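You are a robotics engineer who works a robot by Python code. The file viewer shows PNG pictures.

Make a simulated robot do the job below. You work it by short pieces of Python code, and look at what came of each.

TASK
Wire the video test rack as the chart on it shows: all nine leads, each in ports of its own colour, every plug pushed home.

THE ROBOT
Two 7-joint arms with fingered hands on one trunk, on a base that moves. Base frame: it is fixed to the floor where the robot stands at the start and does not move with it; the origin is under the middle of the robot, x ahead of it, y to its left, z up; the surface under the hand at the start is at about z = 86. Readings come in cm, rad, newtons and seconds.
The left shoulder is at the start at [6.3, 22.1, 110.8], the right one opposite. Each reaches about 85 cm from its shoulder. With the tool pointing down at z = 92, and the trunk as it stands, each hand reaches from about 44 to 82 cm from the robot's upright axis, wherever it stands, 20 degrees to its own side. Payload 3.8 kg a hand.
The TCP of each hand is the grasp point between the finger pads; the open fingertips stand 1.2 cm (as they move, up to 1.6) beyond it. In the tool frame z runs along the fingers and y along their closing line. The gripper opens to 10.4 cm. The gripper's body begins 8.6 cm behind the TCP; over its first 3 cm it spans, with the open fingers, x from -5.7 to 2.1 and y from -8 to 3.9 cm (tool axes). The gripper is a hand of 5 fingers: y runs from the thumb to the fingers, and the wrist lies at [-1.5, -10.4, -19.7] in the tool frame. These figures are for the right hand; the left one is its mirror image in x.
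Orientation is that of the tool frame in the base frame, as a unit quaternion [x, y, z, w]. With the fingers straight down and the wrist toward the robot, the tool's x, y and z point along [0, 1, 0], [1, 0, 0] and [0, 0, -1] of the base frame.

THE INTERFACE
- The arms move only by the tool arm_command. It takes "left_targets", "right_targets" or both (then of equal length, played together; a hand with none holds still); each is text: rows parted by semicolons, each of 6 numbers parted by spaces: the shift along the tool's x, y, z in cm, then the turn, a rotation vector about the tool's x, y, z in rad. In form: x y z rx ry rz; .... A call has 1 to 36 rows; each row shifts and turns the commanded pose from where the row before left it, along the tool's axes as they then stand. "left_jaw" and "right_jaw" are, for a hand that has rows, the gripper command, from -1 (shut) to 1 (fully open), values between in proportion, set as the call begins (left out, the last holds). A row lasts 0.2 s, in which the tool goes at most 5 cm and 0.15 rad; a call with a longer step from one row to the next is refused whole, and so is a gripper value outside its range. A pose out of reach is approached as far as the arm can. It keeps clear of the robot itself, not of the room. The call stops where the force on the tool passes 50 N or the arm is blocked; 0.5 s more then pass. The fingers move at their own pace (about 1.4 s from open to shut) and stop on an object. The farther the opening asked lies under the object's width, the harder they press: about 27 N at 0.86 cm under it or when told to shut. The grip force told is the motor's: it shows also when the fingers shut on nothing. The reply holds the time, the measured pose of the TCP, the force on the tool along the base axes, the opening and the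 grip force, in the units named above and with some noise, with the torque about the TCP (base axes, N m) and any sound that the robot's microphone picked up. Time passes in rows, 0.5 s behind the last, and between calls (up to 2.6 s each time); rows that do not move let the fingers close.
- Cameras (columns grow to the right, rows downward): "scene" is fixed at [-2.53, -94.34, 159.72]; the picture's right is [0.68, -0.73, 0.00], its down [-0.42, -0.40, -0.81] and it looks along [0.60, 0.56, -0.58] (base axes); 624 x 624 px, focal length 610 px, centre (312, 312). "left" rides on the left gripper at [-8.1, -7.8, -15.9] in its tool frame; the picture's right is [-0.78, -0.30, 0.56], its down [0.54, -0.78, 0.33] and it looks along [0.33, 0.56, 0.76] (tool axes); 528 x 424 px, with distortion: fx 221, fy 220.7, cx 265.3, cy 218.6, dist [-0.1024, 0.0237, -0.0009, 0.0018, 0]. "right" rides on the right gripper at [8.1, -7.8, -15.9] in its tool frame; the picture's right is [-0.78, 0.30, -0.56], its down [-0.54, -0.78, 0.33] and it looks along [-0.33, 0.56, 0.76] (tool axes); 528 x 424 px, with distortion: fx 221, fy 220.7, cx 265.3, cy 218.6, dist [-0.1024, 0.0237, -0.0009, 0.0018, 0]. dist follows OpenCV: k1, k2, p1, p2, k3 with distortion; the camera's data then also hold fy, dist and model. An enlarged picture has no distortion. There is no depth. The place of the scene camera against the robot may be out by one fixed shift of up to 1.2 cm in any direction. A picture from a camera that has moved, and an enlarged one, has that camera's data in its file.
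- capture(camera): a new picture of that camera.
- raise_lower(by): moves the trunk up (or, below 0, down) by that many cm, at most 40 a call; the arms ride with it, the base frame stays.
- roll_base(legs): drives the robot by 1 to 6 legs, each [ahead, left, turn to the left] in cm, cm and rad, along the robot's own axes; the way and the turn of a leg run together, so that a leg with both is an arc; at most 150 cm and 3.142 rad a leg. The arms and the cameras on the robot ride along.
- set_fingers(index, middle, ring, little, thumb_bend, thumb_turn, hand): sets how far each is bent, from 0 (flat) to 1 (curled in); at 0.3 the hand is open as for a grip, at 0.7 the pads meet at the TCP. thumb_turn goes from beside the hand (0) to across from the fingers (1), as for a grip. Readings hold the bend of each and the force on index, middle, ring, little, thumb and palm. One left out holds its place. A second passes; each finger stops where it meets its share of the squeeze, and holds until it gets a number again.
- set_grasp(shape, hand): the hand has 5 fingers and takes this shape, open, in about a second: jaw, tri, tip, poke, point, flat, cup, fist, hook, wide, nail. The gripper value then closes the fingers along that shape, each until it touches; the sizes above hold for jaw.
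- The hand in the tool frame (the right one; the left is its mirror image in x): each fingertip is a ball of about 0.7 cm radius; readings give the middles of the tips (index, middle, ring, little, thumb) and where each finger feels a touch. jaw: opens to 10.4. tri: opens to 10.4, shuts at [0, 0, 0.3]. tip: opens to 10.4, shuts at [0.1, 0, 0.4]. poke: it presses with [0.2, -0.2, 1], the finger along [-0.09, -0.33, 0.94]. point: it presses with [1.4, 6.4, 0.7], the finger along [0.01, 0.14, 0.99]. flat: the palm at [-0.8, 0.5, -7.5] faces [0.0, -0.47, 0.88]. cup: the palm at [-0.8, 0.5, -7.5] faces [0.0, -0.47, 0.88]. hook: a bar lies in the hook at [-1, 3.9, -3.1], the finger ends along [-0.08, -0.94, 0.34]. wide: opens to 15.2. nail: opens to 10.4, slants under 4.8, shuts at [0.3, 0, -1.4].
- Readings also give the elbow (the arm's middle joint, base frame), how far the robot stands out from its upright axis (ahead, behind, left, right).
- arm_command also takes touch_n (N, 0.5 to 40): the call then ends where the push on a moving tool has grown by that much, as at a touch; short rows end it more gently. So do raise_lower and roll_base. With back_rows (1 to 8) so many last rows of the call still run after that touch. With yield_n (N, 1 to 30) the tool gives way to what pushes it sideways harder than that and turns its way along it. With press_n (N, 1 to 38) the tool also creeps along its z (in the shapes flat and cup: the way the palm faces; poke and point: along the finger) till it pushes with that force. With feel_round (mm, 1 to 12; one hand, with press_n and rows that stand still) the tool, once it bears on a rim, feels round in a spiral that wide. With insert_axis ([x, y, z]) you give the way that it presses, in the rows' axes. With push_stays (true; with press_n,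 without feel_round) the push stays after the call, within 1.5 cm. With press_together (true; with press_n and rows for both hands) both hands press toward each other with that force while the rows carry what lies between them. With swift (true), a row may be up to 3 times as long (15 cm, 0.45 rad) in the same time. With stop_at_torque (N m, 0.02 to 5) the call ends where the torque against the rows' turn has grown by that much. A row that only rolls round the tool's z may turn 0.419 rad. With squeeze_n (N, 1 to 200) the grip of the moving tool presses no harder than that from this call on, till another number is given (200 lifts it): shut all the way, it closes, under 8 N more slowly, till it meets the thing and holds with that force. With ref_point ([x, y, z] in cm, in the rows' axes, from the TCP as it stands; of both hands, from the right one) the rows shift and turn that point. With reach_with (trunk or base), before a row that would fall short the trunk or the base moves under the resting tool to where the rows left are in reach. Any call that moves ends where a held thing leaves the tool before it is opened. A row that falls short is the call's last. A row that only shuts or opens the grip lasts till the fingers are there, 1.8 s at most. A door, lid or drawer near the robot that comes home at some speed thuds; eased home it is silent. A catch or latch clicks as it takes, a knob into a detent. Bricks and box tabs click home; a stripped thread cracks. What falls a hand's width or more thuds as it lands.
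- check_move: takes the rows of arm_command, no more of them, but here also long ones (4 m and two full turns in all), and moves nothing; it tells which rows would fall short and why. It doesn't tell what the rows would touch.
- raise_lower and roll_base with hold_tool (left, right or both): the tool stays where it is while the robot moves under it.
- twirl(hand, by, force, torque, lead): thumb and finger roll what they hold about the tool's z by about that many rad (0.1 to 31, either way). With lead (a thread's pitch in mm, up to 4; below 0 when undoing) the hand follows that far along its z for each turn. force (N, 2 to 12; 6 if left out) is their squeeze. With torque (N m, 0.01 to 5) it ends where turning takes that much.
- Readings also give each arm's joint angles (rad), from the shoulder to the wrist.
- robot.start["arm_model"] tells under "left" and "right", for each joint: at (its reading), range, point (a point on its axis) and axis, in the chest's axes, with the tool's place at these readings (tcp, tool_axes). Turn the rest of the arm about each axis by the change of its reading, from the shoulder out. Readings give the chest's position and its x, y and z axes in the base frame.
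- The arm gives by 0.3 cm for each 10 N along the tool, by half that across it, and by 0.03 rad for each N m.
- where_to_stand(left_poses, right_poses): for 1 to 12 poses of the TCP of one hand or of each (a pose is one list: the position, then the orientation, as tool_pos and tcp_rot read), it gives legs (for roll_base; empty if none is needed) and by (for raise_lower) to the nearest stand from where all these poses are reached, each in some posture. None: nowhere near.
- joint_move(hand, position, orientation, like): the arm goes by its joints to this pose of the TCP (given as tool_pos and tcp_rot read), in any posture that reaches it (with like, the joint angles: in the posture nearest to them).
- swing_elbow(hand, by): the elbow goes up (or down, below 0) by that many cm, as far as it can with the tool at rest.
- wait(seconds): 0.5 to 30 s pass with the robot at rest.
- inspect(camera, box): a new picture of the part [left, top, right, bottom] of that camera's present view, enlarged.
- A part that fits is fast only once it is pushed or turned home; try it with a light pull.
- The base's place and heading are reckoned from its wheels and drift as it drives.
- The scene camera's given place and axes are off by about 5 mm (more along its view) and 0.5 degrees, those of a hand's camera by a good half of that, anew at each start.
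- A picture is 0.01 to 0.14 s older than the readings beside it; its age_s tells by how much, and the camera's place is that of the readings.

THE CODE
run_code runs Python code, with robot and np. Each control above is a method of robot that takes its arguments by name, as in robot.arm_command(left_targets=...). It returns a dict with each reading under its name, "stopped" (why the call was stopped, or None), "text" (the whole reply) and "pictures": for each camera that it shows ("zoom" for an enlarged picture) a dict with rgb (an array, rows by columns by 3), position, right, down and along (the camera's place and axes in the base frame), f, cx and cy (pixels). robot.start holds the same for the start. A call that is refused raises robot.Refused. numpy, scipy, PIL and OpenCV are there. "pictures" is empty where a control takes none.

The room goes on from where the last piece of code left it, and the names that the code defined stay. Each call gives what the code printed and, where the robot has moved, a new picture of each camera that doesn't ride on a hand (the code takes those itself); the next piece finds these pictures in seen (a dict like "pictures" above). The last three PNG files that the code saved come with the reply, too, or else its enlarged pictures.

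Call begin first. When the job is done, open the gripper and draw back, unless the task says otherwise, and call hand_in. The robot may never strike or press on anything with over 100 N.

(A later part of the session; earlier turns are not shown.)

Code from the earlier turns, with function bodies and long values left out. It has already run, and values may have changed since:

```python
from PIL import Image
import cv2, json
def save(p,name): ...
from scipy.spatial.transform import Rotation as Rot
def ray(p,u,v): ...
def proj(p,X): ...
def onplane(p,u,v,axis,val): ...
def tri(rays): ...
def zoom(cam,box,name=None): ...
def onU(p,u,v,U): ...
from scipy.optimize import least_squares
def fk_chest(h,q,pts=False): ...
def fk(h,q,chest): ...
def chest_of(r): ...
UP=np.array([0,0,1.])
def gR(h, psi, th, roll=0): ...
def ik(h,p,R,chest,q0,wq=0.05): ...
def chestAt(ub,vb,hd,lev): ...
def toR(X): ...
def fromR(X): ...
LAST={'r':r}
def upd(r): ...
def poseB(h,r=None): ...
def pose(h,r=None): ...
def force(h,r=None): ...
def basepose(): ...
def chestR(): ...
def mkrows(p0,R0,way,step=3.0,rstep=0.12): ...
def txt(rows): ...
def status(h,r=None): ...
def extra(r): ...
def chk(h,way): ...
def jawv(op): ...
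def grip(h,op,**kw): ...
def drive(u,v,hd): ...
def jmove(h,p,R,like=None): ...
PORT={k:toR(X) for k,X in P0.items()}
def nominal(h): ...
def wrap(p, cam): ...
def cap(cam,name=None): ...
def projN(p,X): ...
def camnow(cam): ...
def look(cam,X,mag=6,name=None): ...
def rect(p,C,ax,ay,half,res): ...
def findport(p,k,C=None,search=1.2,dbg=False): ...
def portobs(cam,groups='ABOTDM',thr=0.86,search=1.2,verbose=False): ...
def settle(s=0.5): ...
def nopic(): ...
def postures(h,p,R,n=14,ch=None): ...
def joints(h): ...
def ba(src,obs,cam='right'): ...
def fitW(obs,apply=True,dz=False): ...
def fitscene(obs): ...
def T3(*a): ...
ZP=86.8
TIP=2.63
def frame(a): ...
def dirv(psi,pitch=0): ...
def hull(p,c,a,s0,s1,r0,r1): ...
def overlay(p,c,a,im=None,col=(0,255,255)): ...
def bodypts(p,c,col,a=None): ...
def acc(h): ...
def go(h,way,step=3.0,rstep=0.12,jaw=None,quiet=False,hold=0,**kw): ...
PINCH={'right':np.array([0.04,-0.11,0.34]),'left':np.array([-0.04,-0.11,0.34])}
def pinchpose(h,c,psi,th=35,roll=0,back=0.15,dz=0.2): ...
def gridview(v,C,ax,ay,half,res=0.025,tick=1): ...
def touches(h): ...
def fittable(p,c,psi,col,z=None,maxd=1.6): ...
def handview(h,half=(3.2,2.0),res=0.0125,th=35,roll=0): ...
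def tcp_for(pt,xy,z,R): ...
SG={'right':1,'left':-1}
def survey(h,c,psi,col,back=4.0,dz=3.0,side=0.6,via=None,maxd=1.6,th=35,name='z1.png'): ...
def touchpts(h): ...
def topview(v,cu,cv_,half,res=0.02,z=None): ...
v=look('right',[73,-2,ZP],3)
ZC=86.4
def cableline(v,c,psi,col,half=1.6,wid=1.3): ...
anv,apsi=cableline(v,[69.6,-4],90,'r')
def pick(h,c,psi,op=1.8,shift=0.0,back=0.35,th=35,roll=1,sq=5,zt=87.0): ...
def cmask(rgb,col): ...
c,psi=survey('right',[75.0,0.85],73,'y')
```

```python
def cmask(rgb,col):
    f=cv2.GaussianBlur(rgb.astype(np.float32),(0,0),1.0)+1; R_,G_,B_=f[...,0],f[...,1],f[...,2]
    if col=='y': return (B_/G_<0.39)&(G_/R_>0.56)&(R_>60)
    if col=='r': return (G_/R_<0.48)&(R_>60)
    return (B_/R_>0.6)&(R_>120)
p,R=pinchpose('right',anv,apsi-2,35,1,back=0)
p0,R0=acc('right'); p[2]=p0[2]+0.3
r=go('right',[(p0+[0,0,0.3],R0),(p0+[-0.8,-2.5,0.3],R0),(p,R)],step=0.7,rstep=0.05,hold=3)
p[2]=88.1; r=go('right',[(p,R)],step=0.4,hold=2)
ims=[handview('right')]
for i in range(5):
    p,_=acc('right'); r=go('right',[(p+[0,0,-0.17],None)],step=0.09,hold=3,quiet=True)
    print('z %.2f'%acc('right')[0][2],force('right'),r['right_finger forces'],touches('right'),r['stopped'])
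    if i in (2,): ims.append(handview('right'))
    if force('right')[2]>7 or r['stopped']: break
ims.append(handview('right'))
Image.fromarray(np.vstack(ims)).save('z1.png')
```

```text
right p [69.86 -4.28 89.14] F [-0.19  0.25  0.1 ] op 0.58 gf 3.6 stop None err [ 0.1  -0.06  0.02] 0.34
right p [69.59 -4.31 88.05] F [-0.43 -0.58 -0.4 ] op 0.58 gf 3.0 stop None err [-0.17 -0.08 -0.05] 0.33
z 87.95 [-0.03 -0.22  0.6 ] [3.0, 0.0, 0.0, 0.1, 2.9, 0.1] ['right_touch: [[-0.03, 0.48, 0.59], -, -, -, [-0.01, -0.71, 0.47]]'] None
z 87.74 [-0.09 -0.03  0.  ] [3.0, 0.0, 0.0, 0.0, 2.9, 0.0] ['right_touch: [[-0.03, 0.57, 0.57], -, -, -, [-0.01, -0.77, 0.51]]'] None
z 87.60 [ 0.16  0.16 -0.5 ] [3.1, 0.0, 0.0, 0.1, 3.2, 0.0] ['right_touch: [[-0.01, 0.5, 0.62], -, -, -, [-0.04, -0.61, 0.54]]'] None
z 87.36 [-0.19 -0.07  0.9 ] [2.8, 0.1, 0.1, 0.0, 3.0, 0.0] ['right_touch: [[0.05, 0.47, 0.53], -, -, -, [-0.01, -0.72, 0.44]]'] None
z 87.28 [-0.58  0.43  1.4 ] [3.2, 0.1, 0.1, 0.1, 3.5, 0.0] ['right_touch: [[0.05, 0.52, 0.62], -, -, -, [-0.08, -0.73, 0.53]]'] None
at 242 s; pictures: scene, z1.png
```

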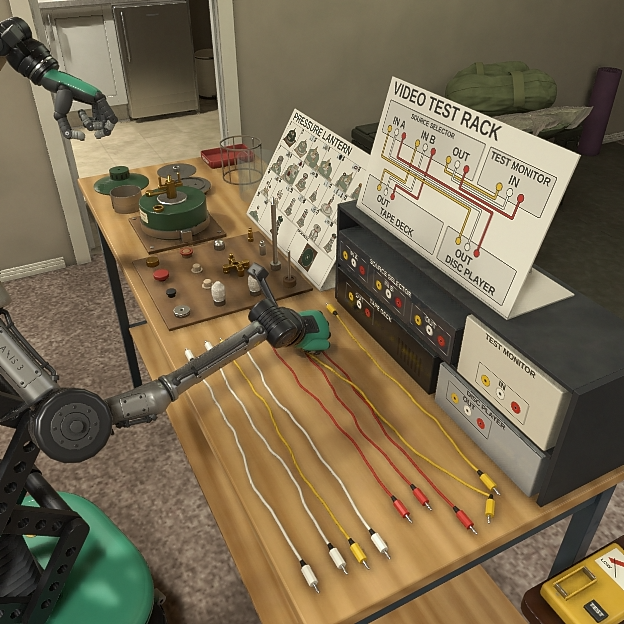

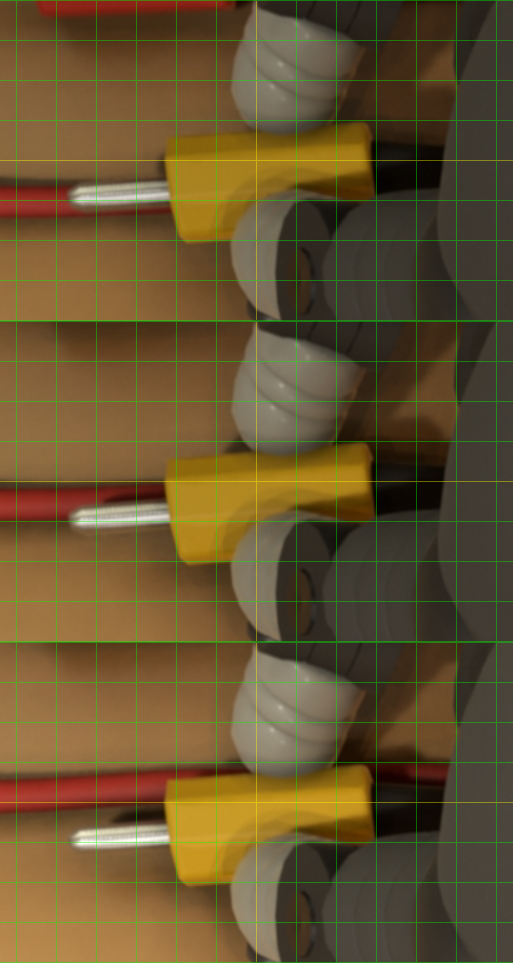

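```python
def over_cable(h,col,th=35,n=3,yoff=-0.1):
    for it in range(n):
        p,R=acc(h); t=np.radians(th); a=R@np.array([SG[h]*np.cos(t),0,np.sin(t)]); c=p+R@PINCH[h]+yoff*R[:,1]
        psi=np.degrees(np.arctan2(a[1],a[0])); v=look(h,c+2.5*a-[0,0,1],5)
        p,R=v['tcp']; c=p+R@PINCH[h]+yoff*R[:,1]
        q,ps=cableline(v,c+3.9*a,psi,col,half=1.1,wid=1.4)
        b=np.cross(UP,dirv(ps)); off=(q-c)@b; print('  offset %.2f'%off,'dpsi %.1f'%(ps-psi))
        if abs(off)<0.08: return
        go(h,[(p+off*b,None)],step=0.2,hold=3,quiet=True)
p,R=acc('right'); r=go('right',[(p+[0,0,0.65],R)],step=0.3,hold=3)
over_cable('right','r')
ims=[handview('right')]
for i in range(5):
    p,_=acc('right'); r=go('right',[(p+[0,0,-0.17],None)],step=0.09,hold=3,quiet=True)
    print('z %.2f'%acc('right')[0][2],force('right'),r['right_finger forces'],touches('right'),r['stopped'])
    if i in (2,): ims.append(handview('right'))
    if force('right')[2]>7 or r['stopped']: break
ims.append(handview('right'))
Image.fromarray(np.vstack(ims)).save('z1.png')
```

```text
right p [69.65 -4.2  87.93] F [-0.13  0.38  0.2 ] op 0.58 gf 2.9 stop None err [0.09 0.07 0.01] 0.07
cable [69.86 -0.07 86.4 ] psi 91.9 width 0.42
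  offset -0.56 dpsi 1.7
cable [69.89 -0.01 86.4 ] psi 89.5 width 0.39
  offset 0.26 dpsi -0.8
cable [69.79 -0.05 86.4 ] psi 90.5 width 0.41
  offset -0.07 dpsi 0.2
z 87.68 [0.64 1.5  0.6 ] [3.0, 0.0, 0.0, 0.0, 3.1, 0.1] ['right_touch: [[-0.02, 0.48, 0.57], -, -, -, [0.02, -0.71, 0.52]]'] None
z 87.50 [ 0.17 -0.79 -0.3 ] [3.1, 0.0, 0.1, 0.0, 3.4, 0.1] ['right_touch: [[-0.07, 0.48, 0.59], -, -, -, [0.01, -0.73, 0.54]]'] None
z 87.30 [ 0.47  0.17 -0.2 ] [3.0, 0.0, 0.1, 0.0, 2.9, 0.0] ['right_touch: [[-0.01, 0.56, 0.63], -, -, -, [-0.04, -0.72, 0.46]]'] None
z 87.29 [-0.18 -0.38  0.8 ] [3.1, 0.0, 0.1, 0.0, 3.6, 0.0] ['right_touch: [[0.0, 0.43, 0.57], -, -, -, [0.06, -0.63, 0.49]]'] None
z 87.31 [-0.41 -0.35  4.2 ] [5.1, 0.0, 0.0, 0.1, 6.5, 0.0] ['right_touch: [[-0.03, 0.56, 0.5], -, -, -, [0.0, -0.8, 0.54]]'] None
at 252 s; pictures: scene, z1.png
```

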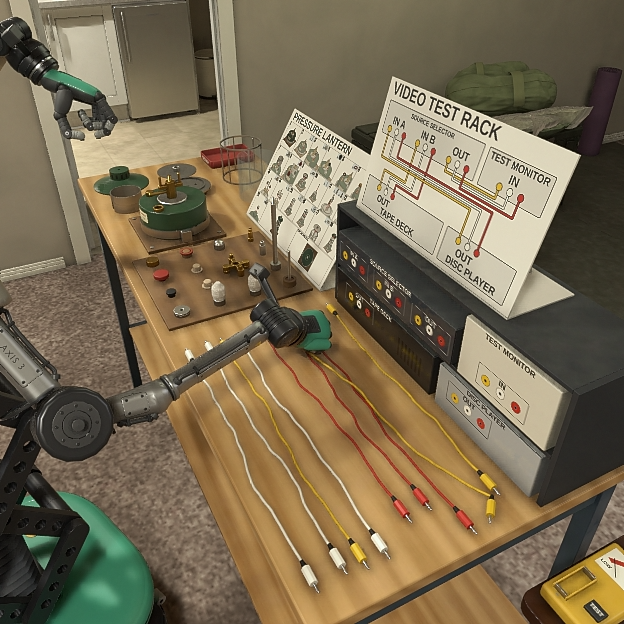

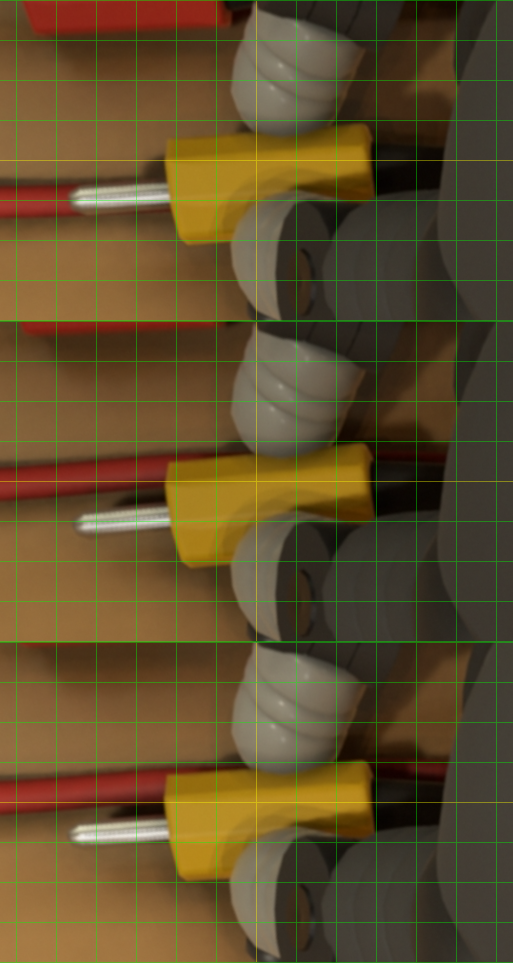

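```python
p,R=acc('right'); r=go('right',[(p+[0,0,0.8],R),(p+[0,-2,0.8],R)],step=0.4,hold=3)
p,R=acc('right'); c=p+R@PINCH['right']; v=look('right',c+[0,2.5,-1],5)
q,ps=cableline(v,c+[0,3.9,0],90,'r',half=1.1,wid=1.4); anv=q+dirv(ps)*((c-q)@dirv(ps)); print(anv)
R=gR('right',ps-33,35,1); p=anv-R@(PINCH['right']+[0,-0.15,0]); p[2]=88.1
r=go('right',[(p,R)],step=0.4,rstep=0.04,hold=3)
r=go('right',[(p+[0,0,-0.2],R)],step=0.4,rstep=0.04,hold=3)
ims=[handview('right')]
for i in range(5):
    p,_=acc('right'); r=go('right',[(p+[0,0,-0.17],None)],step=0.09,hold=3,quiet=True)
    print('z %.2f'%acc('right')[0][2],force('right'),r['right_finger forces'],touches('right'),r['stopped'])
    if i in (2,): ims.append(handview('right'))
    if force('right')[2]>7 or r['stopped']: break
ims.append(handview('right'))
Image.fromarray(np.vstack(ims)).save('z1.png')
```

```text
right p [69.86 -6.13 87.8 ] F [0.78 0.8  0.6 ] op 0.43 gf 3.5 stop None err [-0.06  0.14 -0.31] 0.14
cable [70.08 -2.   86.4 ] psi 92.2 width 0.43
[70.23 -5.88 86.4 ]
right p [70.37 -6.3  88.05] F [-0.16  0.16  0.  ] op 0.35 gf 2.5 stop None err [ 0.03 -0.08 -0.05] 0.31
right p [70.37 -6.17 88.03] F [ 0.   -0.32 -0.1 ] op 0.35 gf 2.8 stop None err [0.02 0.04 0.13] 0.24
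z 87.71 [ 0.2  -0.57  0.1 ] [3.4, 0.0, 0.0, 0.0, 3.5, 0.0] ['right_touch: [[0.05, 0.36, 0.57], -, -, -, [-0.08, -0.71, 0.53]]'] None
z 87.77 [ 0.01 -0.63  1.3 ] [3.8, 0.0, 0.2, 0.0, 3.8, 0.1] ['right_touch: [[0.01, 0.31, 0.61], -, -, -, [-0.09, -0.7, 0.5]]'] None
z 87.56 [ 0.19 -0.25  2.7 ] [5.6, 0.0, 0.0, 0.1, 6.1, 0.1] ['right_touch: [[0.12, 0.45, 0.61], -, -, -, [-0.13, -0.72, 0.51]]'] None
z 87.39 [0.77 1.12 2.8 ] [6.1, 0.1, 0.1, 0.1, 5.6, 0.1] ['right_touch: [[0.19, 0.39, 0.45], -, -, -, [-0.01, -0.72, 0.59]]'] None
z 87.25 [-0.3   0.85  2.7 ] [4.6, 0.1, 0.1, 0.0, 4.4, 0.0] ['right_touch: [[0.13, 0.41, 0.53], -, -, -, [-0.03, -0.82, 0.37]]'] None
at 264 s; pictures: scene, z1.png
```

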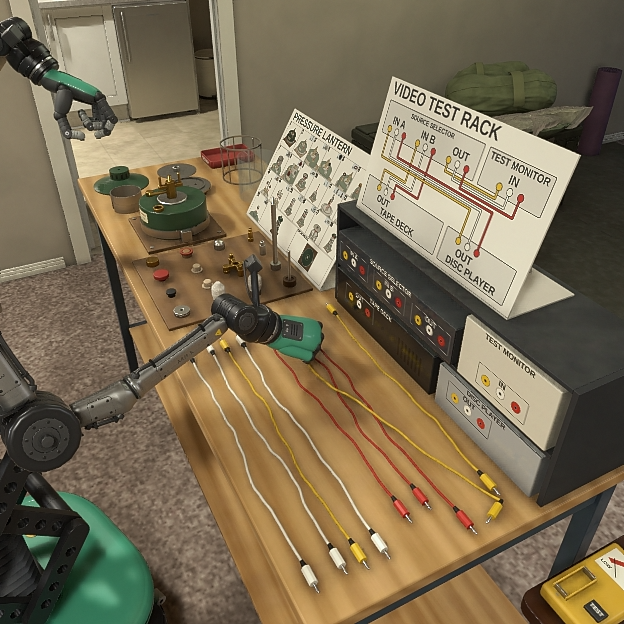

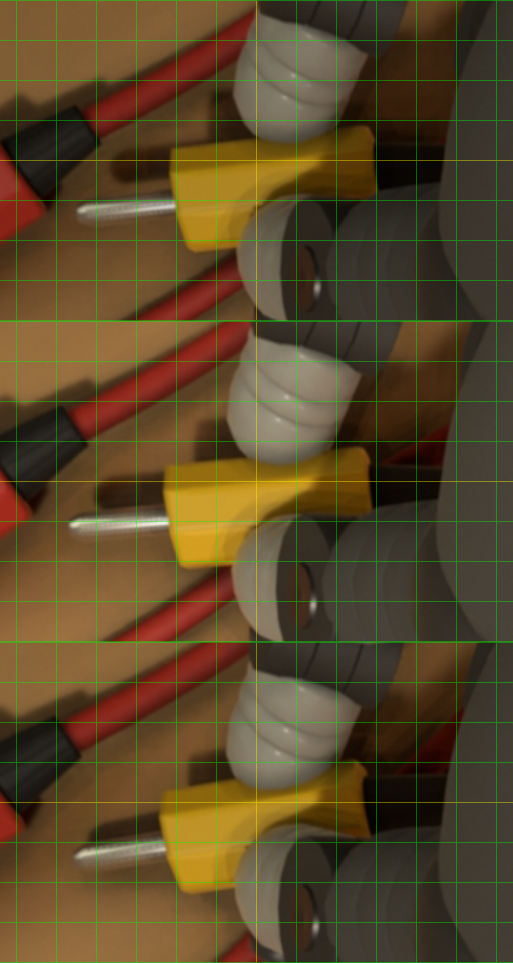

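```python
p,R=acc('right'); r=go('right',[(p+[0,0,2],R),(p+[2,3,2.5],R)],step=0.4,hold=3); print(r['right_finger forces'],touches('right'),r['right_fingertips'])
p,R=acc('right'); c=p+R@PINCH['right']; a=R@np.array([.819,0,.574])
h1=look('right',c+0.8*a,6,'z1.png'); h3=look('left',c+0.8*a,6,'z2.png')
v=look('scene',[77,-50,ZP],5,'z3.png')
```

```text
right p [72.35 -3.2  89.61] F [-0.23  0.34  0.  ] op 0.41 gf 3.3 stop None err [-0.06 -0.06 -0.14] 0.14
[2.2, 0.0, 0.0, 0.0, 2.4, 0.0] ['right_touch: [[-0.1, 0.39, 0.51], -, -, -, [-0.21, -0.77, 0.45]]'] [[0.22, 0.8, 0.34], [-0.85, -0.44, -5.26], [-2.48, -0.64, -6.03], [-3.61, -0.66, -6.69], [-0.25, -1.13, 0.28]]
at 268 s; pictures: scene, z1.png, z2.png, z3.png
```

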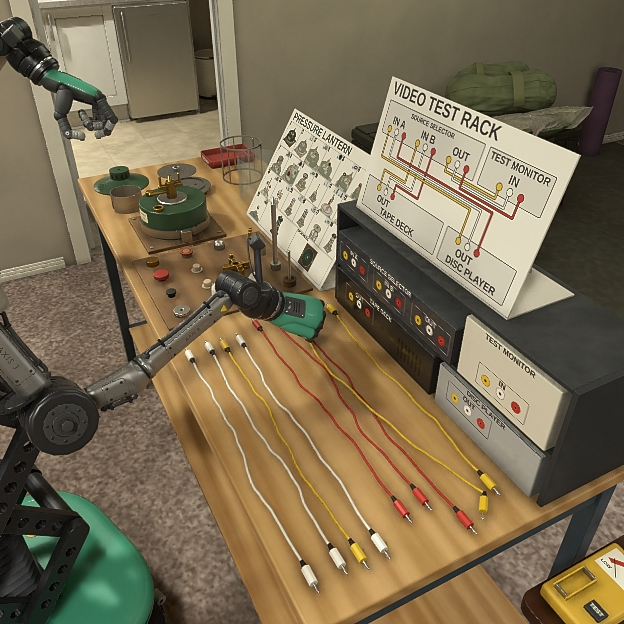

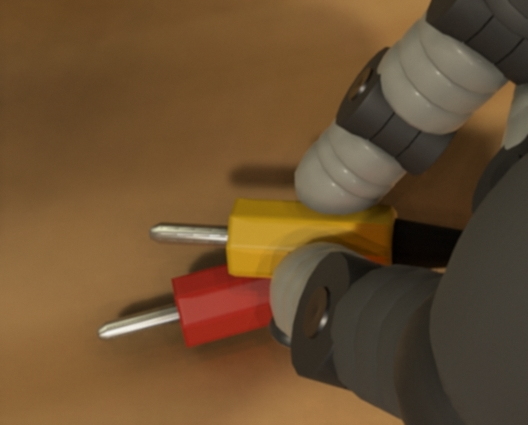

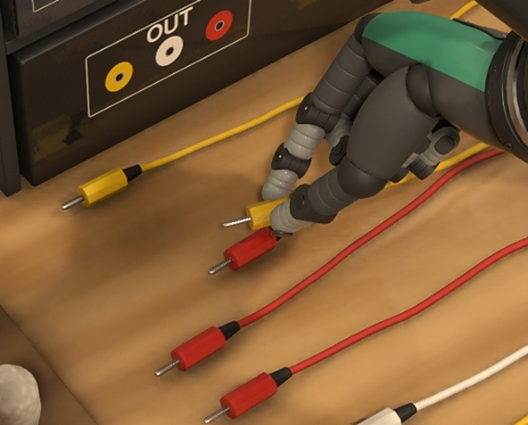

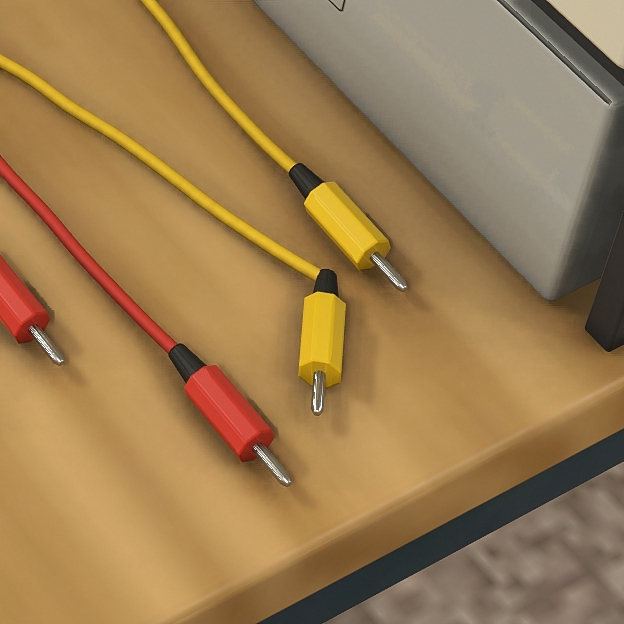

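```python
R=gR('right',65,35,1)
r=go('right',[([75.8,-1.5,89.3],R),([76.2,0.3,88.2],R)],step=0.6,rstep=0.05,hold=1)
r=go('right',[([76.2,0.3,87.3],R)],step=0.3,touch_n=2.5,hold=1)
r=grip('right',1.9); r=settle(0.5)
p,R=acc('right'); r=go('right',[(p+[0,0,3],R)],quiet=True)
c,psi=survey('right',[76.2,0.6],75,'y')
pick('right',c,psi,sq=4)
def gstate(h):
    r=LAST['r']; t=np.array(r[h+'_fingertips']); T=touchpts(h); dn=np.array([-SG[h]*.574,0,.819]); ang=[]
    for i in (0,4):
        if T[i]: d=np.array(T[i])-t[i]; ang.append(int(np.degrees(np.arctan2(d@dn,abs(d[1])))))
    return 'op %.2f gf %.1f f %s tips %s %s dist %.2f ang %s'%(r[h+'_opening'],r[h+'_gripper_force'],r[h+'_finger forces'],t[0],t[4],np.linalg.norm(t[0]-t[4]),ang)
p,R=acc('right'); r=go('right',[(p+[0,0,-1.0],R)],quiet=True,hold=1); ims=[]
for sq in (4,7,10,14):
    r=grip('right',0,squeeze_n=sq); r=settle(1); print(sq,gstate('right')); ims.append(handview('right'))
    if not touches('right'): break
while len(ims)<4: ims.append(ims[0]*0)
Image.fromarray(np.vstack([np.hstack(ims[:2]),np.hstack(ims[2:])])).save('z3.png')
```

```text
right p [76.24  0.19 88.23] F [1.23 0.11 0.3 ] op 0.41 gf 3.2 stop None err [ 0.04 -0.11  0.03] 0.27
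right p [76.14  0.4  87.42] F [-0.15 -0.48  0.6 ] op 0.44 gf 3.4 stop None err [-0.06  0.1   0.12] 0.17
plug y [76.    0.97 86.8 ] psi 77.3 res 0.027
 down z 87.25 [-0.29  0.22  2.7 ] [3.0, 0.0, 0.1, 0.0, 0.4, 0.1] ['right_touch: [[-0.48, 1.62, 1.11], -, -, -, [-0.47, -1.89, 1.18]]']
 shut [ 0.61 -0.53  5.3 ] [6.0, 0.0, 0.0, 0.0, 6.7, 0.1] ['right_touch: [[-0.03, 0.57, 0.64], -, -, -, [-0.19, -0.84, 0.7]]']
 held 0.39 [3.7, 0.0, 0.0, 0.1, 3.6, 0.0] [0.1, 0.89, 0.49] [-0.07, -1.3, 0.26] ['right_touch: [[-0.01, 0.58, 0.58], -, -, -, [-0.1, -0.71, 0.44]]']
4 op 0.31 gf 3.6 f [3.5, 0.1, 0.1, 0.0, 3.0, 0.1] tips [0.16 0.97 0.58] [ 0.11 -1.22  0.34] dist 2.20 ang [13, 13]
7 op 0.31 gf 3.4 f [3.5, 0.0, 0.1, 0.1, 3.2, 0.0] tips [0.16 0.97 0.58] [ 0.11 -1.22  0.34] dist 2.20 ang [17, 15]
10 op 0.41 gf 4.8 f [4.9, 0.1, 0.1, 0.0, 4.8, 0.1] tips [0.12 0.89 0.4 ] [ 0.11 -1.22  0.34] dist 2.11 ang [24, 23]
14 op 0.41 gf 6.6 f [6.1, 0.0, 0.1, 0.0, 5.8, 0.0] tips [0.14 0.95 0.56] [ 0.1  -1.11  0.36] dist 2.07 ang [15, 29]
at 289 s; pictures: scene, z1.png, z2.png, z3.png
```

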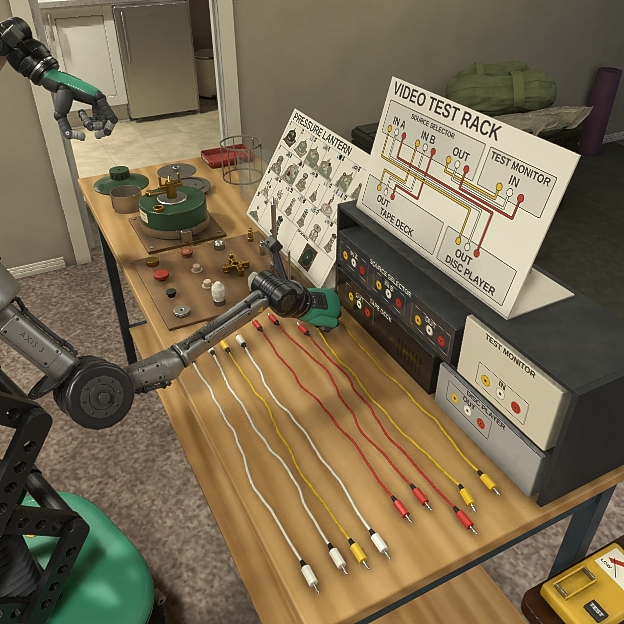

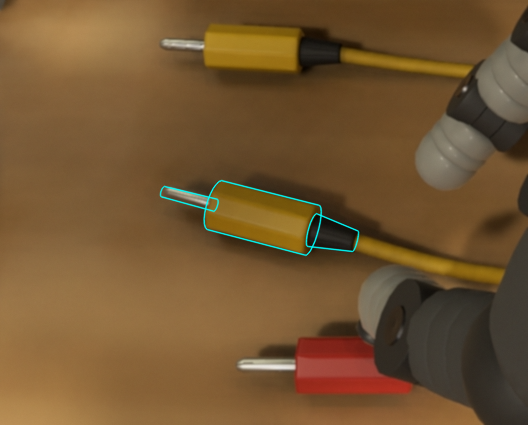

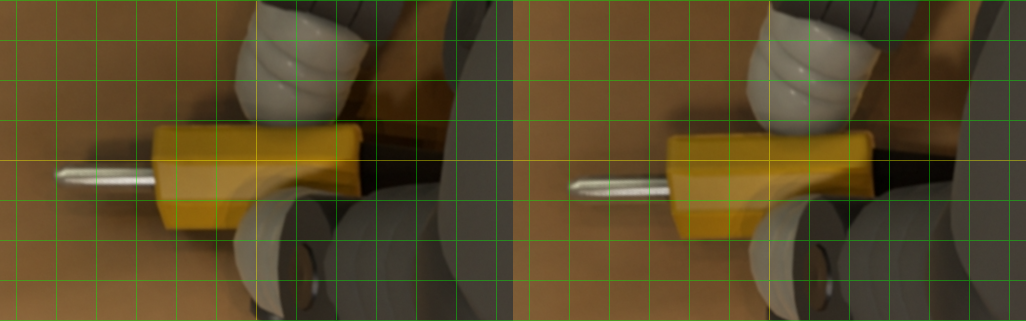

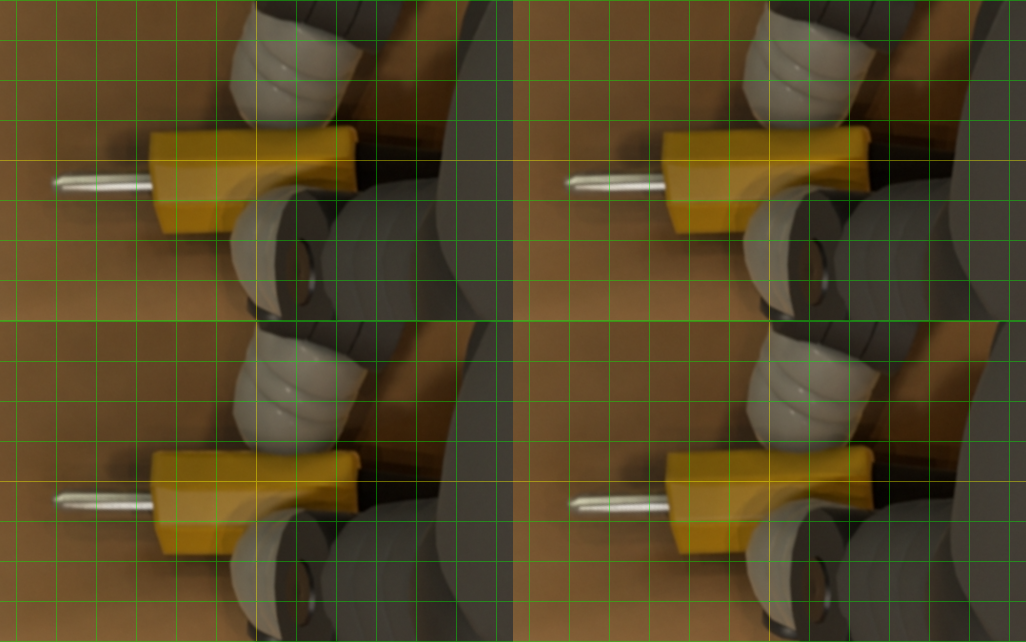

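```python
ims=[]
for p,ps in [([76.2,-0.3,89.4],60),([76.3,-0.7,89.4],45),([76.4,-1,89.4],30),([76.5,-1,89.6],15),([77,-1,90.4],0),([78,-1,91.5],0)]:
    r=go('right',[(np.array(p,float),gR('right',ps,35))],step=0.5,rstep=0.04,hold=2,quiet=True)
    print(ps,gstate('right'),r['right_torque'])
    ims.append(handview('right'))
    if r['stopped']: break
while len(ims)<6: ims.append(ims[0]*0)
Image.fromarray(np.vstack([np.hstack(ims[i:i+2]) for i in (0,2,4)])).save('z1.png')
v=look('left',acc('right')[0],4,'z2.png')
```

```text
60 op 0.47 gf 5.9 f [6.2, 0.1, 0.0, 0.0, 6.5, 0.0] tips [0.08 0.83 0.49] [ 0.09 -1.21  0.26] dist 2.05 ang [29, 21] [0.03, 0.06, 0.0]
45 op 0.47 gf 6.3 f [6.1, 0.1, 0.0, 0.0, 6.4, 0.1] tips [0.08 0.83 0.49] [ 0.09 -1.21  0.26] dist 2.05 ang [12, 28] [0.01, 0.03, 0.02]
30 op 0.47 gf 6.2 f [5.9, 0.1, 0.1, 0.0, 6.2, 0.0] tips [0.08 0.83 0.49] [ 0.1  -1.09  0.31] dist 1.93 ang [19, 30] [0.01, 0.02, 0.0]
15 op 0.48 gf 6.3 f [5.7, 0.0, 0.0, 0.0, 6.0, 0.0] tips [0.11 0.95 0.35] [ 0.1  -1.09  0.31] dist 2.04 ang [31, 30] [0.02, 0.02, 0.04]
0 op 0.49 gf 6.2 f [5.3, 0.0, 0.1, 0.1, 5.7, 0.0] tips [0.11 0.95 0.35] [ 0.1  -1.09  0.31] dist 2.04 ang [32, 25] [0.03, 0.02, 0.01]
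0 op 0.49 gf 6.7 f [5.5, 0.0, 0.0, 0.0, 5.7, 0.0] tips [0.11 0.95 0.35] [ 0.1  -1.09  0.31] dist 2.04 ang [23, 23] [0.0, -0.01, 0.01]
at 301 s; pictures: scene, z1.png, z2.png
```

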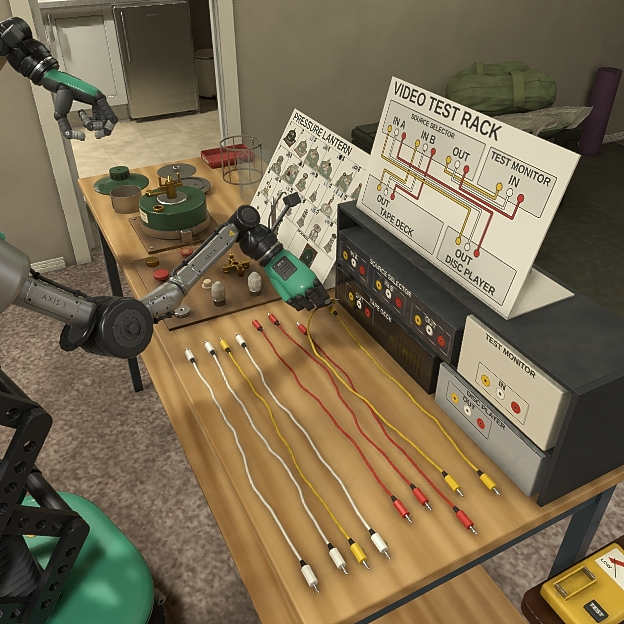

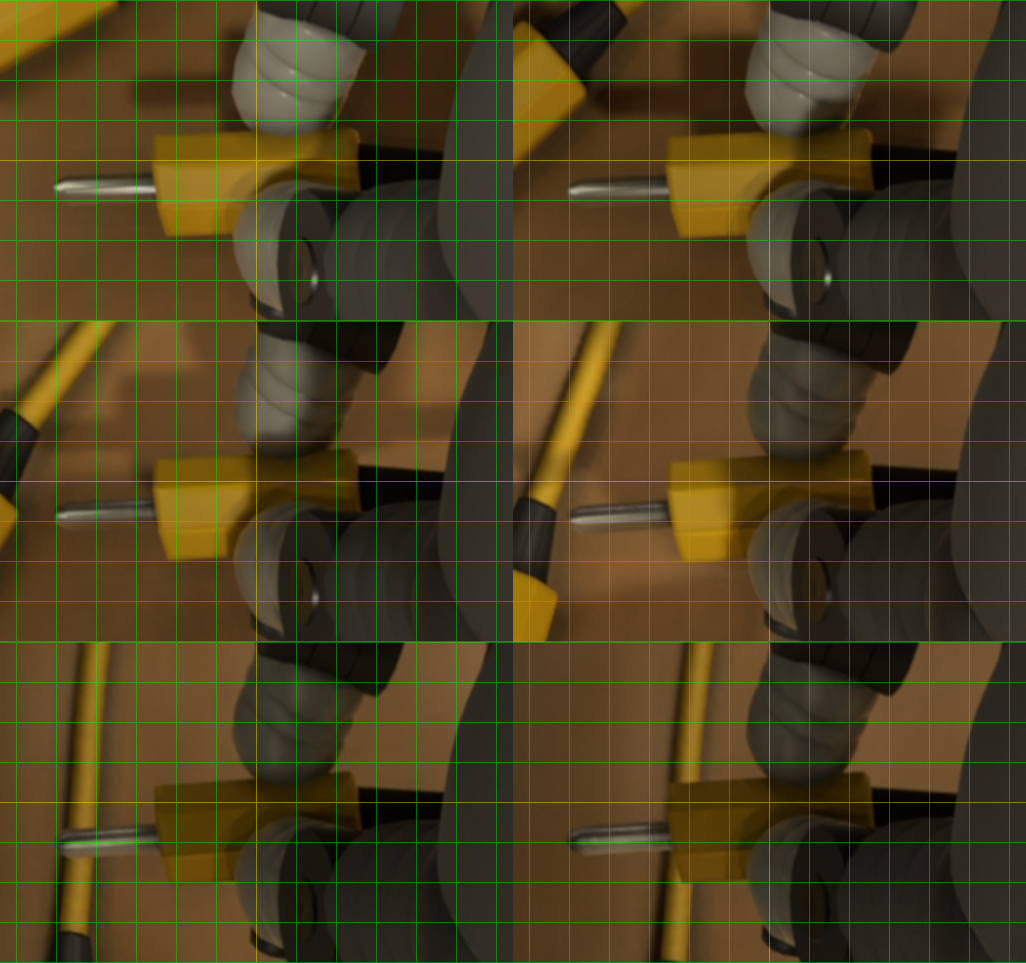

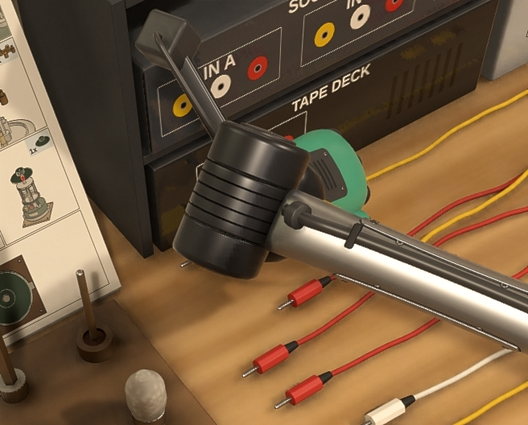

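```python
r=go('right',[(np.array([79.2,-1,91.55]),gR('right',0,35))],step=0.4,rstep=0.04,hold=2); print(gstate('right'))
h1=look('right',PORT['Ty']-[1.5,0,0],6,'z1.png'); h2=look('scene',PORT['Ty']-[1.5,0,0],6,'z2.png')
for v in (h1,h2):
    for k in ('Ty','Tw'): print(k,findport(v,k))
```

```text
right p [79.28 -1.02 91.68] F [ 0.02  0.54 -1.  ] op 0.49 gf 6.5 stop None err [ 0.08 -0.02  0.13] 0.57
op 0.49 gf 6.5 f [5.5, 0.0, 0.0, 0.0, 5.5, 0.0] tips [0.11 0.95 0.35] [ 0.1  -1.09  0.31] dist 2.04 ang [30, 31]
Ty (array([176.85, 188.08]), array([83.7 , -0.95, 90.95]), 0.9510399699211121)
Tw (array([250.52,  37.52]), array([83.7 , -4.11, 90.93]), 0)
Ty (array([347.55, 302.46]), array([83.7 , -1.01, 90.95]), 0.9228286147117615)
Tw (array([396.48, 350.19]), array([83.7 , -4.21, 90.96]), 0.9285359382629395)
at 302 s; pictures: scene, z1.png, z2.png
```

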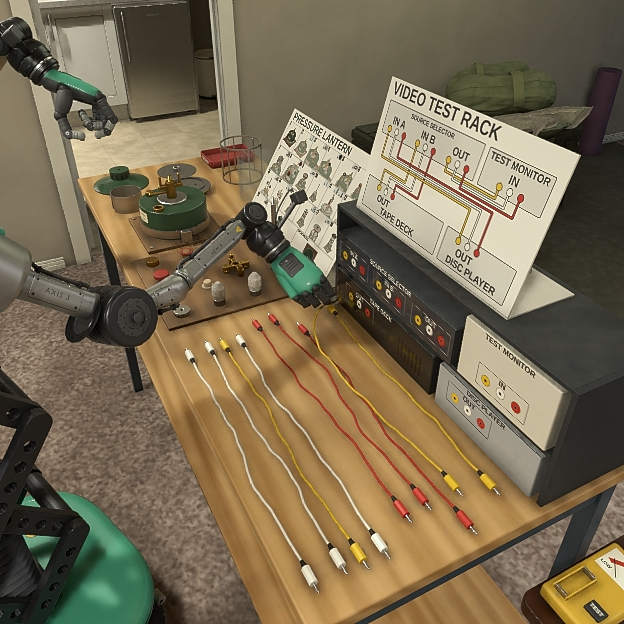

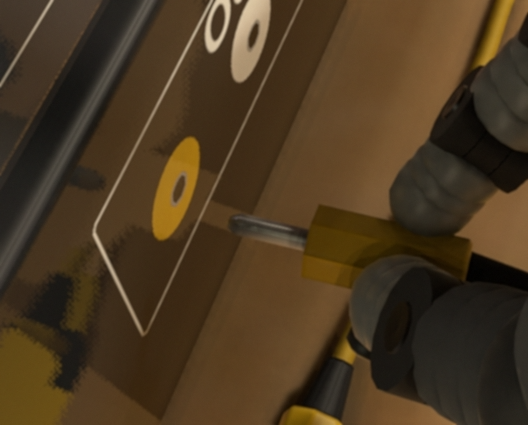

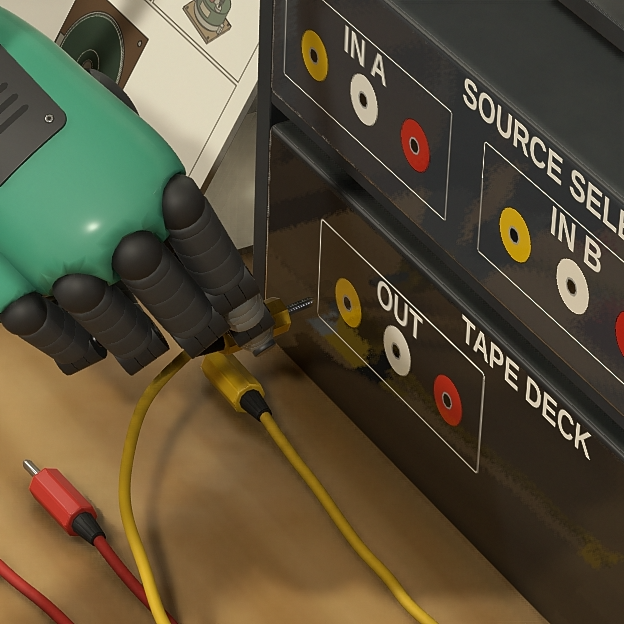

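```python
def crop(v,X,half=60,k=4,ov=None):
    u,w=projN(v,X); u0,w0=int(round(u))-half,int(round(w))-half
    M=np.array([[k,0,-u0*k],[0,k,-w0*k]],float); im=cv2.warpAffine(v['rgb'],M,(2*half*k,2*half*k),flags=cv2.INTER_CUBIC)
    g=np.percentile(im,99); im=(255*np.clip(im/max(g,60),0,1)**0.8).astype(np.uint8)
    q=dict(v); q['rgb']=im; q['f']=v['f']*k; q['fy']=v.get('fy',v['f'])*k; q['cx']=(v['cx']-u0)*k; q['cy']=(v['cy']-w0)*k
    return q
tip=T3((h1,229,223),(h2,315,301)); base=T3((h1,306,240),(h2,288,309))
a=tip-base; print(np.linalg.norm(a)); a/=np.linalg.norm(a); print('yaw',np.degrees(np.arctan2(a[1],a[0])),'pitch',np.degrees(np.arcsin(a[2])))
c1=crop(h1,tip-1.5*a,128,2); c2=crop(h2,tip-1.5*a,64,4)
Image.fromarray(np.hstack([overlay(c,tip-TIP*a,a) for c in (c1,c2)])).save('z1.png')
Image.fromarray(np.hstack([c['rgb'] for c in (c1,c2)])).save('z2.png')
```

```text
[82.64 -0.58 91.08] [0.03 0.03]
[81.43 -0.68 91.14] [0.12 0.12]
1.2108134665512114
yaw 4.545181293760043 pitch -3.262063754517783
at 302 s; pictures: z1.png, z2.png
```

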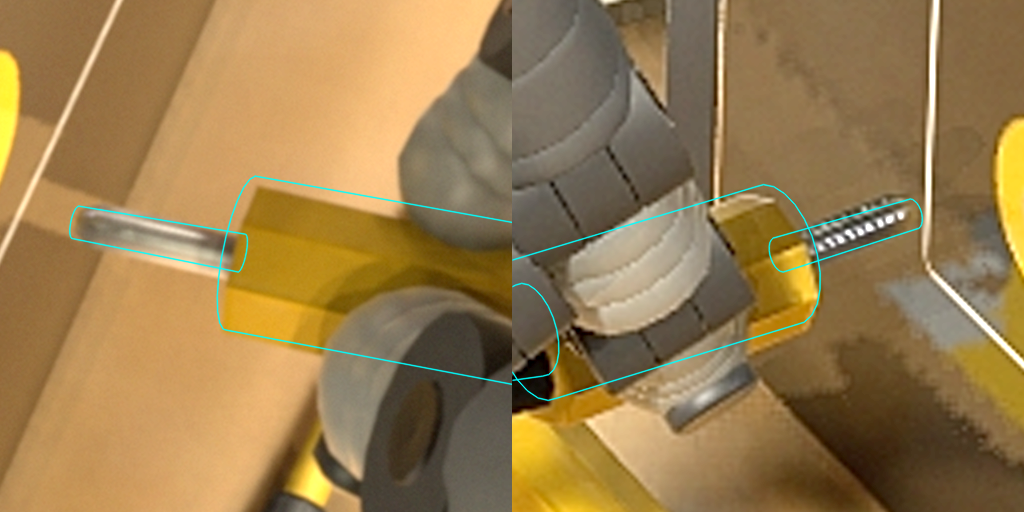

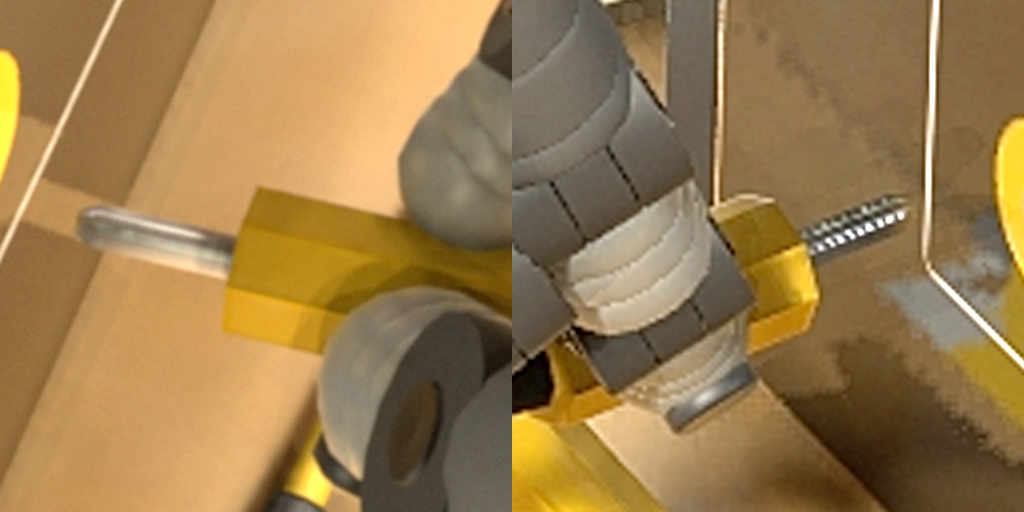

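```python
HELD={}
def sethold(h,v,tip,a):
    p,R=v['tcp']; HELD[h]=(R.T@(np.array(tip)-p),R.T@np.array(a)); print('in tool',HELD[h])
def tipnow(h,tcp=None):
    p,R=tcp or acc(h); return p+R@HELD[h][0],R@HELD[h][1]
def portoff(h,k,v=None):
    v=v or look(h,PORT[k]-[1.0,0,0],5); px,X,sc=findport(v,k,search=0.8); return (X-PORT[k] if sc>0.8 else None),sc,v
def tipto(h,X,align=True,tol=0.07,n=4,**kw):
    X=np.array(X,float)
    for i in range(n):
        p,R=acc(h); t,a=tipnow(h,(p,R)); ang=np.cross(a,[1,0,0])
        if np.linalg.norm(t-X)<tol and (not align or np.linalg.norm(ang)<0.02): break
        R1=Rot.from_rotvec(ang).as_matrix()@R if align and np.linalg.norm(ang)>0.015 else R
        g=1.0 if i==0 else 0.75
        r=go(h,[(p+g*(X-R1@HELD[h][0]-p),R1)],step=0.4,rstep=0.03,hold=2,quiet=True,**kw)
        if r['stopped']: break
    t,a=tipnow(h); print('tip err',t-X,'axis',a,'n',i)
def duo(h,k,name='z1.png',ov=True,cam2='scene'):
    t,a=tipnow(h); X=t-0.8*a
    v1=look(h,X,6); v2=look(cam2,X,6); t,a=tipnow(h,v1['tcp'])
    c1=crop(v1,X,128,2); c2=crop(v2,X,64,4)
    ims=[c['rgb'].copy() for c in (c1,c2)]
    if ov:
        for c,im in zip((c1,c2),ims):
            for s in (0,-1.38):
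                u,w=projN(c,t+s*a); cv2.circle(im,(int(round(u)),int(round(w))),2,(0,255,255),-1)
    Image.fromarray(np.hstack(ims)).save(name); return c1,c2,v1,v2
sethold('right',h1,tip-0.03*a,dirv(4,-2))
tipto('right',PORT['Ty']+[-0.35,0.04,0])
c1,c2,v1,v2=duo('right','Ty'); print(findport(v1,'Ty')[1:],gstate('right'))
```

```text
in tool (array([ 2.38, -0.47,  2.39]), array([ 0.8 , -0.08,  0.6 ]))
tip err [ 0.09 -0.08 -0.05] axis [1.   0.01 0.  ] n 3
(array([83.7 , -0.72, 91.45]), 0.9250078201293945) op 0.49 gf 6.4 f [5.4, 0.0, 0.0, 0.1, 5.6, 0.0] tips [0.11 0.95 0.35] [ 0.1  -1.09  0.31] dist 2.04 ang [31, 27]
at 305 s; pictures: scene, z1.png
```

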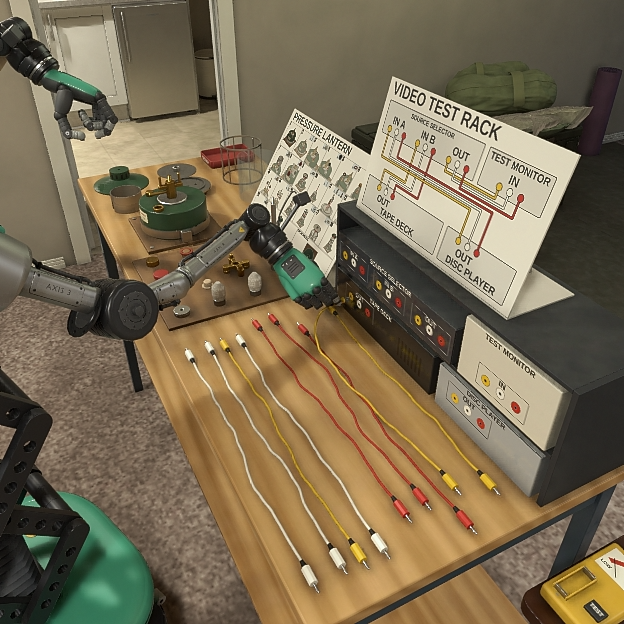

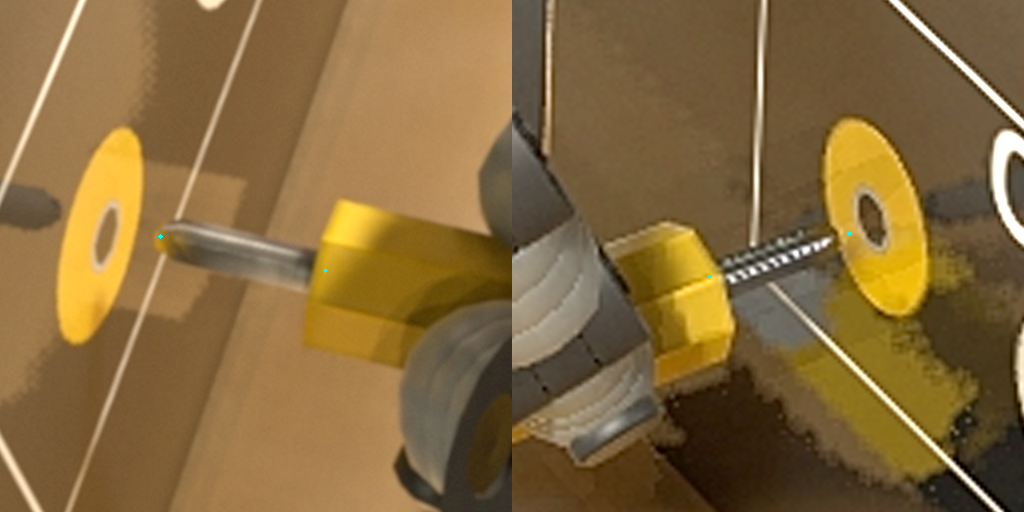

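```python
def reltri(k,*views):
    # views: (picture, hole px, tip px) -> tip minus hole
    def f(d): return np.ravel([((projN(v,PORT[k]+d)-projN(v,PORT[k]))-(np.array(t,float)-np.array(hh,float)))*((PORT[k]-v['position'])@v['along'])/v['f'] for v,hh,t in views])
    s=least_squares(f,np.zeros(3)); print('tip-hole',s.x,'res',s.fun); return s.x
h1p=findport(c1,'Ty')[0]; h2p=findport(c2,'Ty')[0]; print(h1p,h2p)
for t2 in ((326,238),(336,235)): d=reltri('Ty',(c1,(106,236),(157,236)),(c2,(360,220),t2))
for i in range(3):
    settle(0.5); v=look('right',PORT['Ty']-[1,0,0],6); print(v['tcp'][0],findport(v,'Ty')[1],pose('right')[0])
nopic()
```

```text
[102.41 234.89] [362.67 217.95]
tip-hole [-0.39 -0.09 -0.01] res [-0. -0. -0.  0.]
tip-hole [-0.35 -0.11 -0.  ] res [-0.04 -0.03 -0.04  0.02]
[80.08 -1.25 91.4 ] [83.7  -0.71 91.46] [80.08 -1.37 91.42]
[80.08 -1.25 91.41] [83.7  -0.71 91.46] [80.08 -1.36 91.42]
[80.08 -1.25 91.4 ] [83.7  -0.71 91.46] [80.08 -1.36 91.41]
at 307 s; pictures: scene, none.png
```

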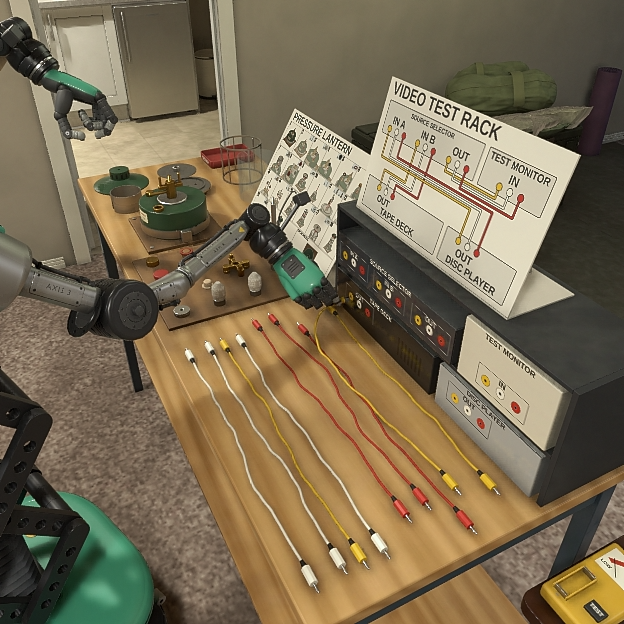

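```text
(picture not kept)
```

```python
def rel(h,d,rv=None,step=0.3,hold=2,about=None,quiet=False,jaw=None,**kw):
    p,R=pose(h); d=np.array(d,float); R1=R if rv is None else Rot.from_rotvec(np.radians(rv)).as_matrix()@R
    if about is not None: d=d+R@about-R1@about
    rows=mkrows(p,R,[(p+d,R1)],step,0.04)+[np.zeros(6)]*hold
    a={h+'_targets':txt(rows)}
    if jaw is not None: a[h+'_jaw']=jaw
    r=upd(robot.arm_command(**a,**kw)); ex=extra(r)
    if ex: print('  !',ex)
    if not quiet: print('  ',pose(h)[0],'F',force(h),r[h+'_finger forces'][0],r[h+'_finger forces'][4])
    return r
rel('right',[0,0.1,0])
ims=[]
for i in range(3):
    r=rel('right',[0.35,0,0],step=0.12,hold=4,touch_n=2.5)
    c1,c2,_,_=duo('right','Ty',ov=False); ims.append(np.hstack([c1['rgb'],c2['rgb']])[100:400])
    if r['stopped'] or force('right')[0]<-2: break
Image.fromarray(np.vstack(ims)).save('z1.png'); print(gstate('right'))
```

```text
[79.93 -1.23 91.37] F [-0.05  1.04 -0.6 ] 5.3 5.5
   [80.11 -1.17 91.39] F [-0.61  0.53 -0.2 ] 5.3 5.6
  ! ['stopped in row 7 (right hand): the held thing left the tool; the commanded pose is now the measured one']
   [80.54 -1.03 91.29] F [0.15 0.48 0.  ] 0.0 0.0
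op 0.00 gf 4.4 f [0.0, 0.0, 0.0, 0.1, 0.0, 0.1] tips [0.13 0.51 0.5 ] [ 0.05 -0.66  0.29] dist 1.19 ang []
at 311 s; pictures: scene, z1.png
```

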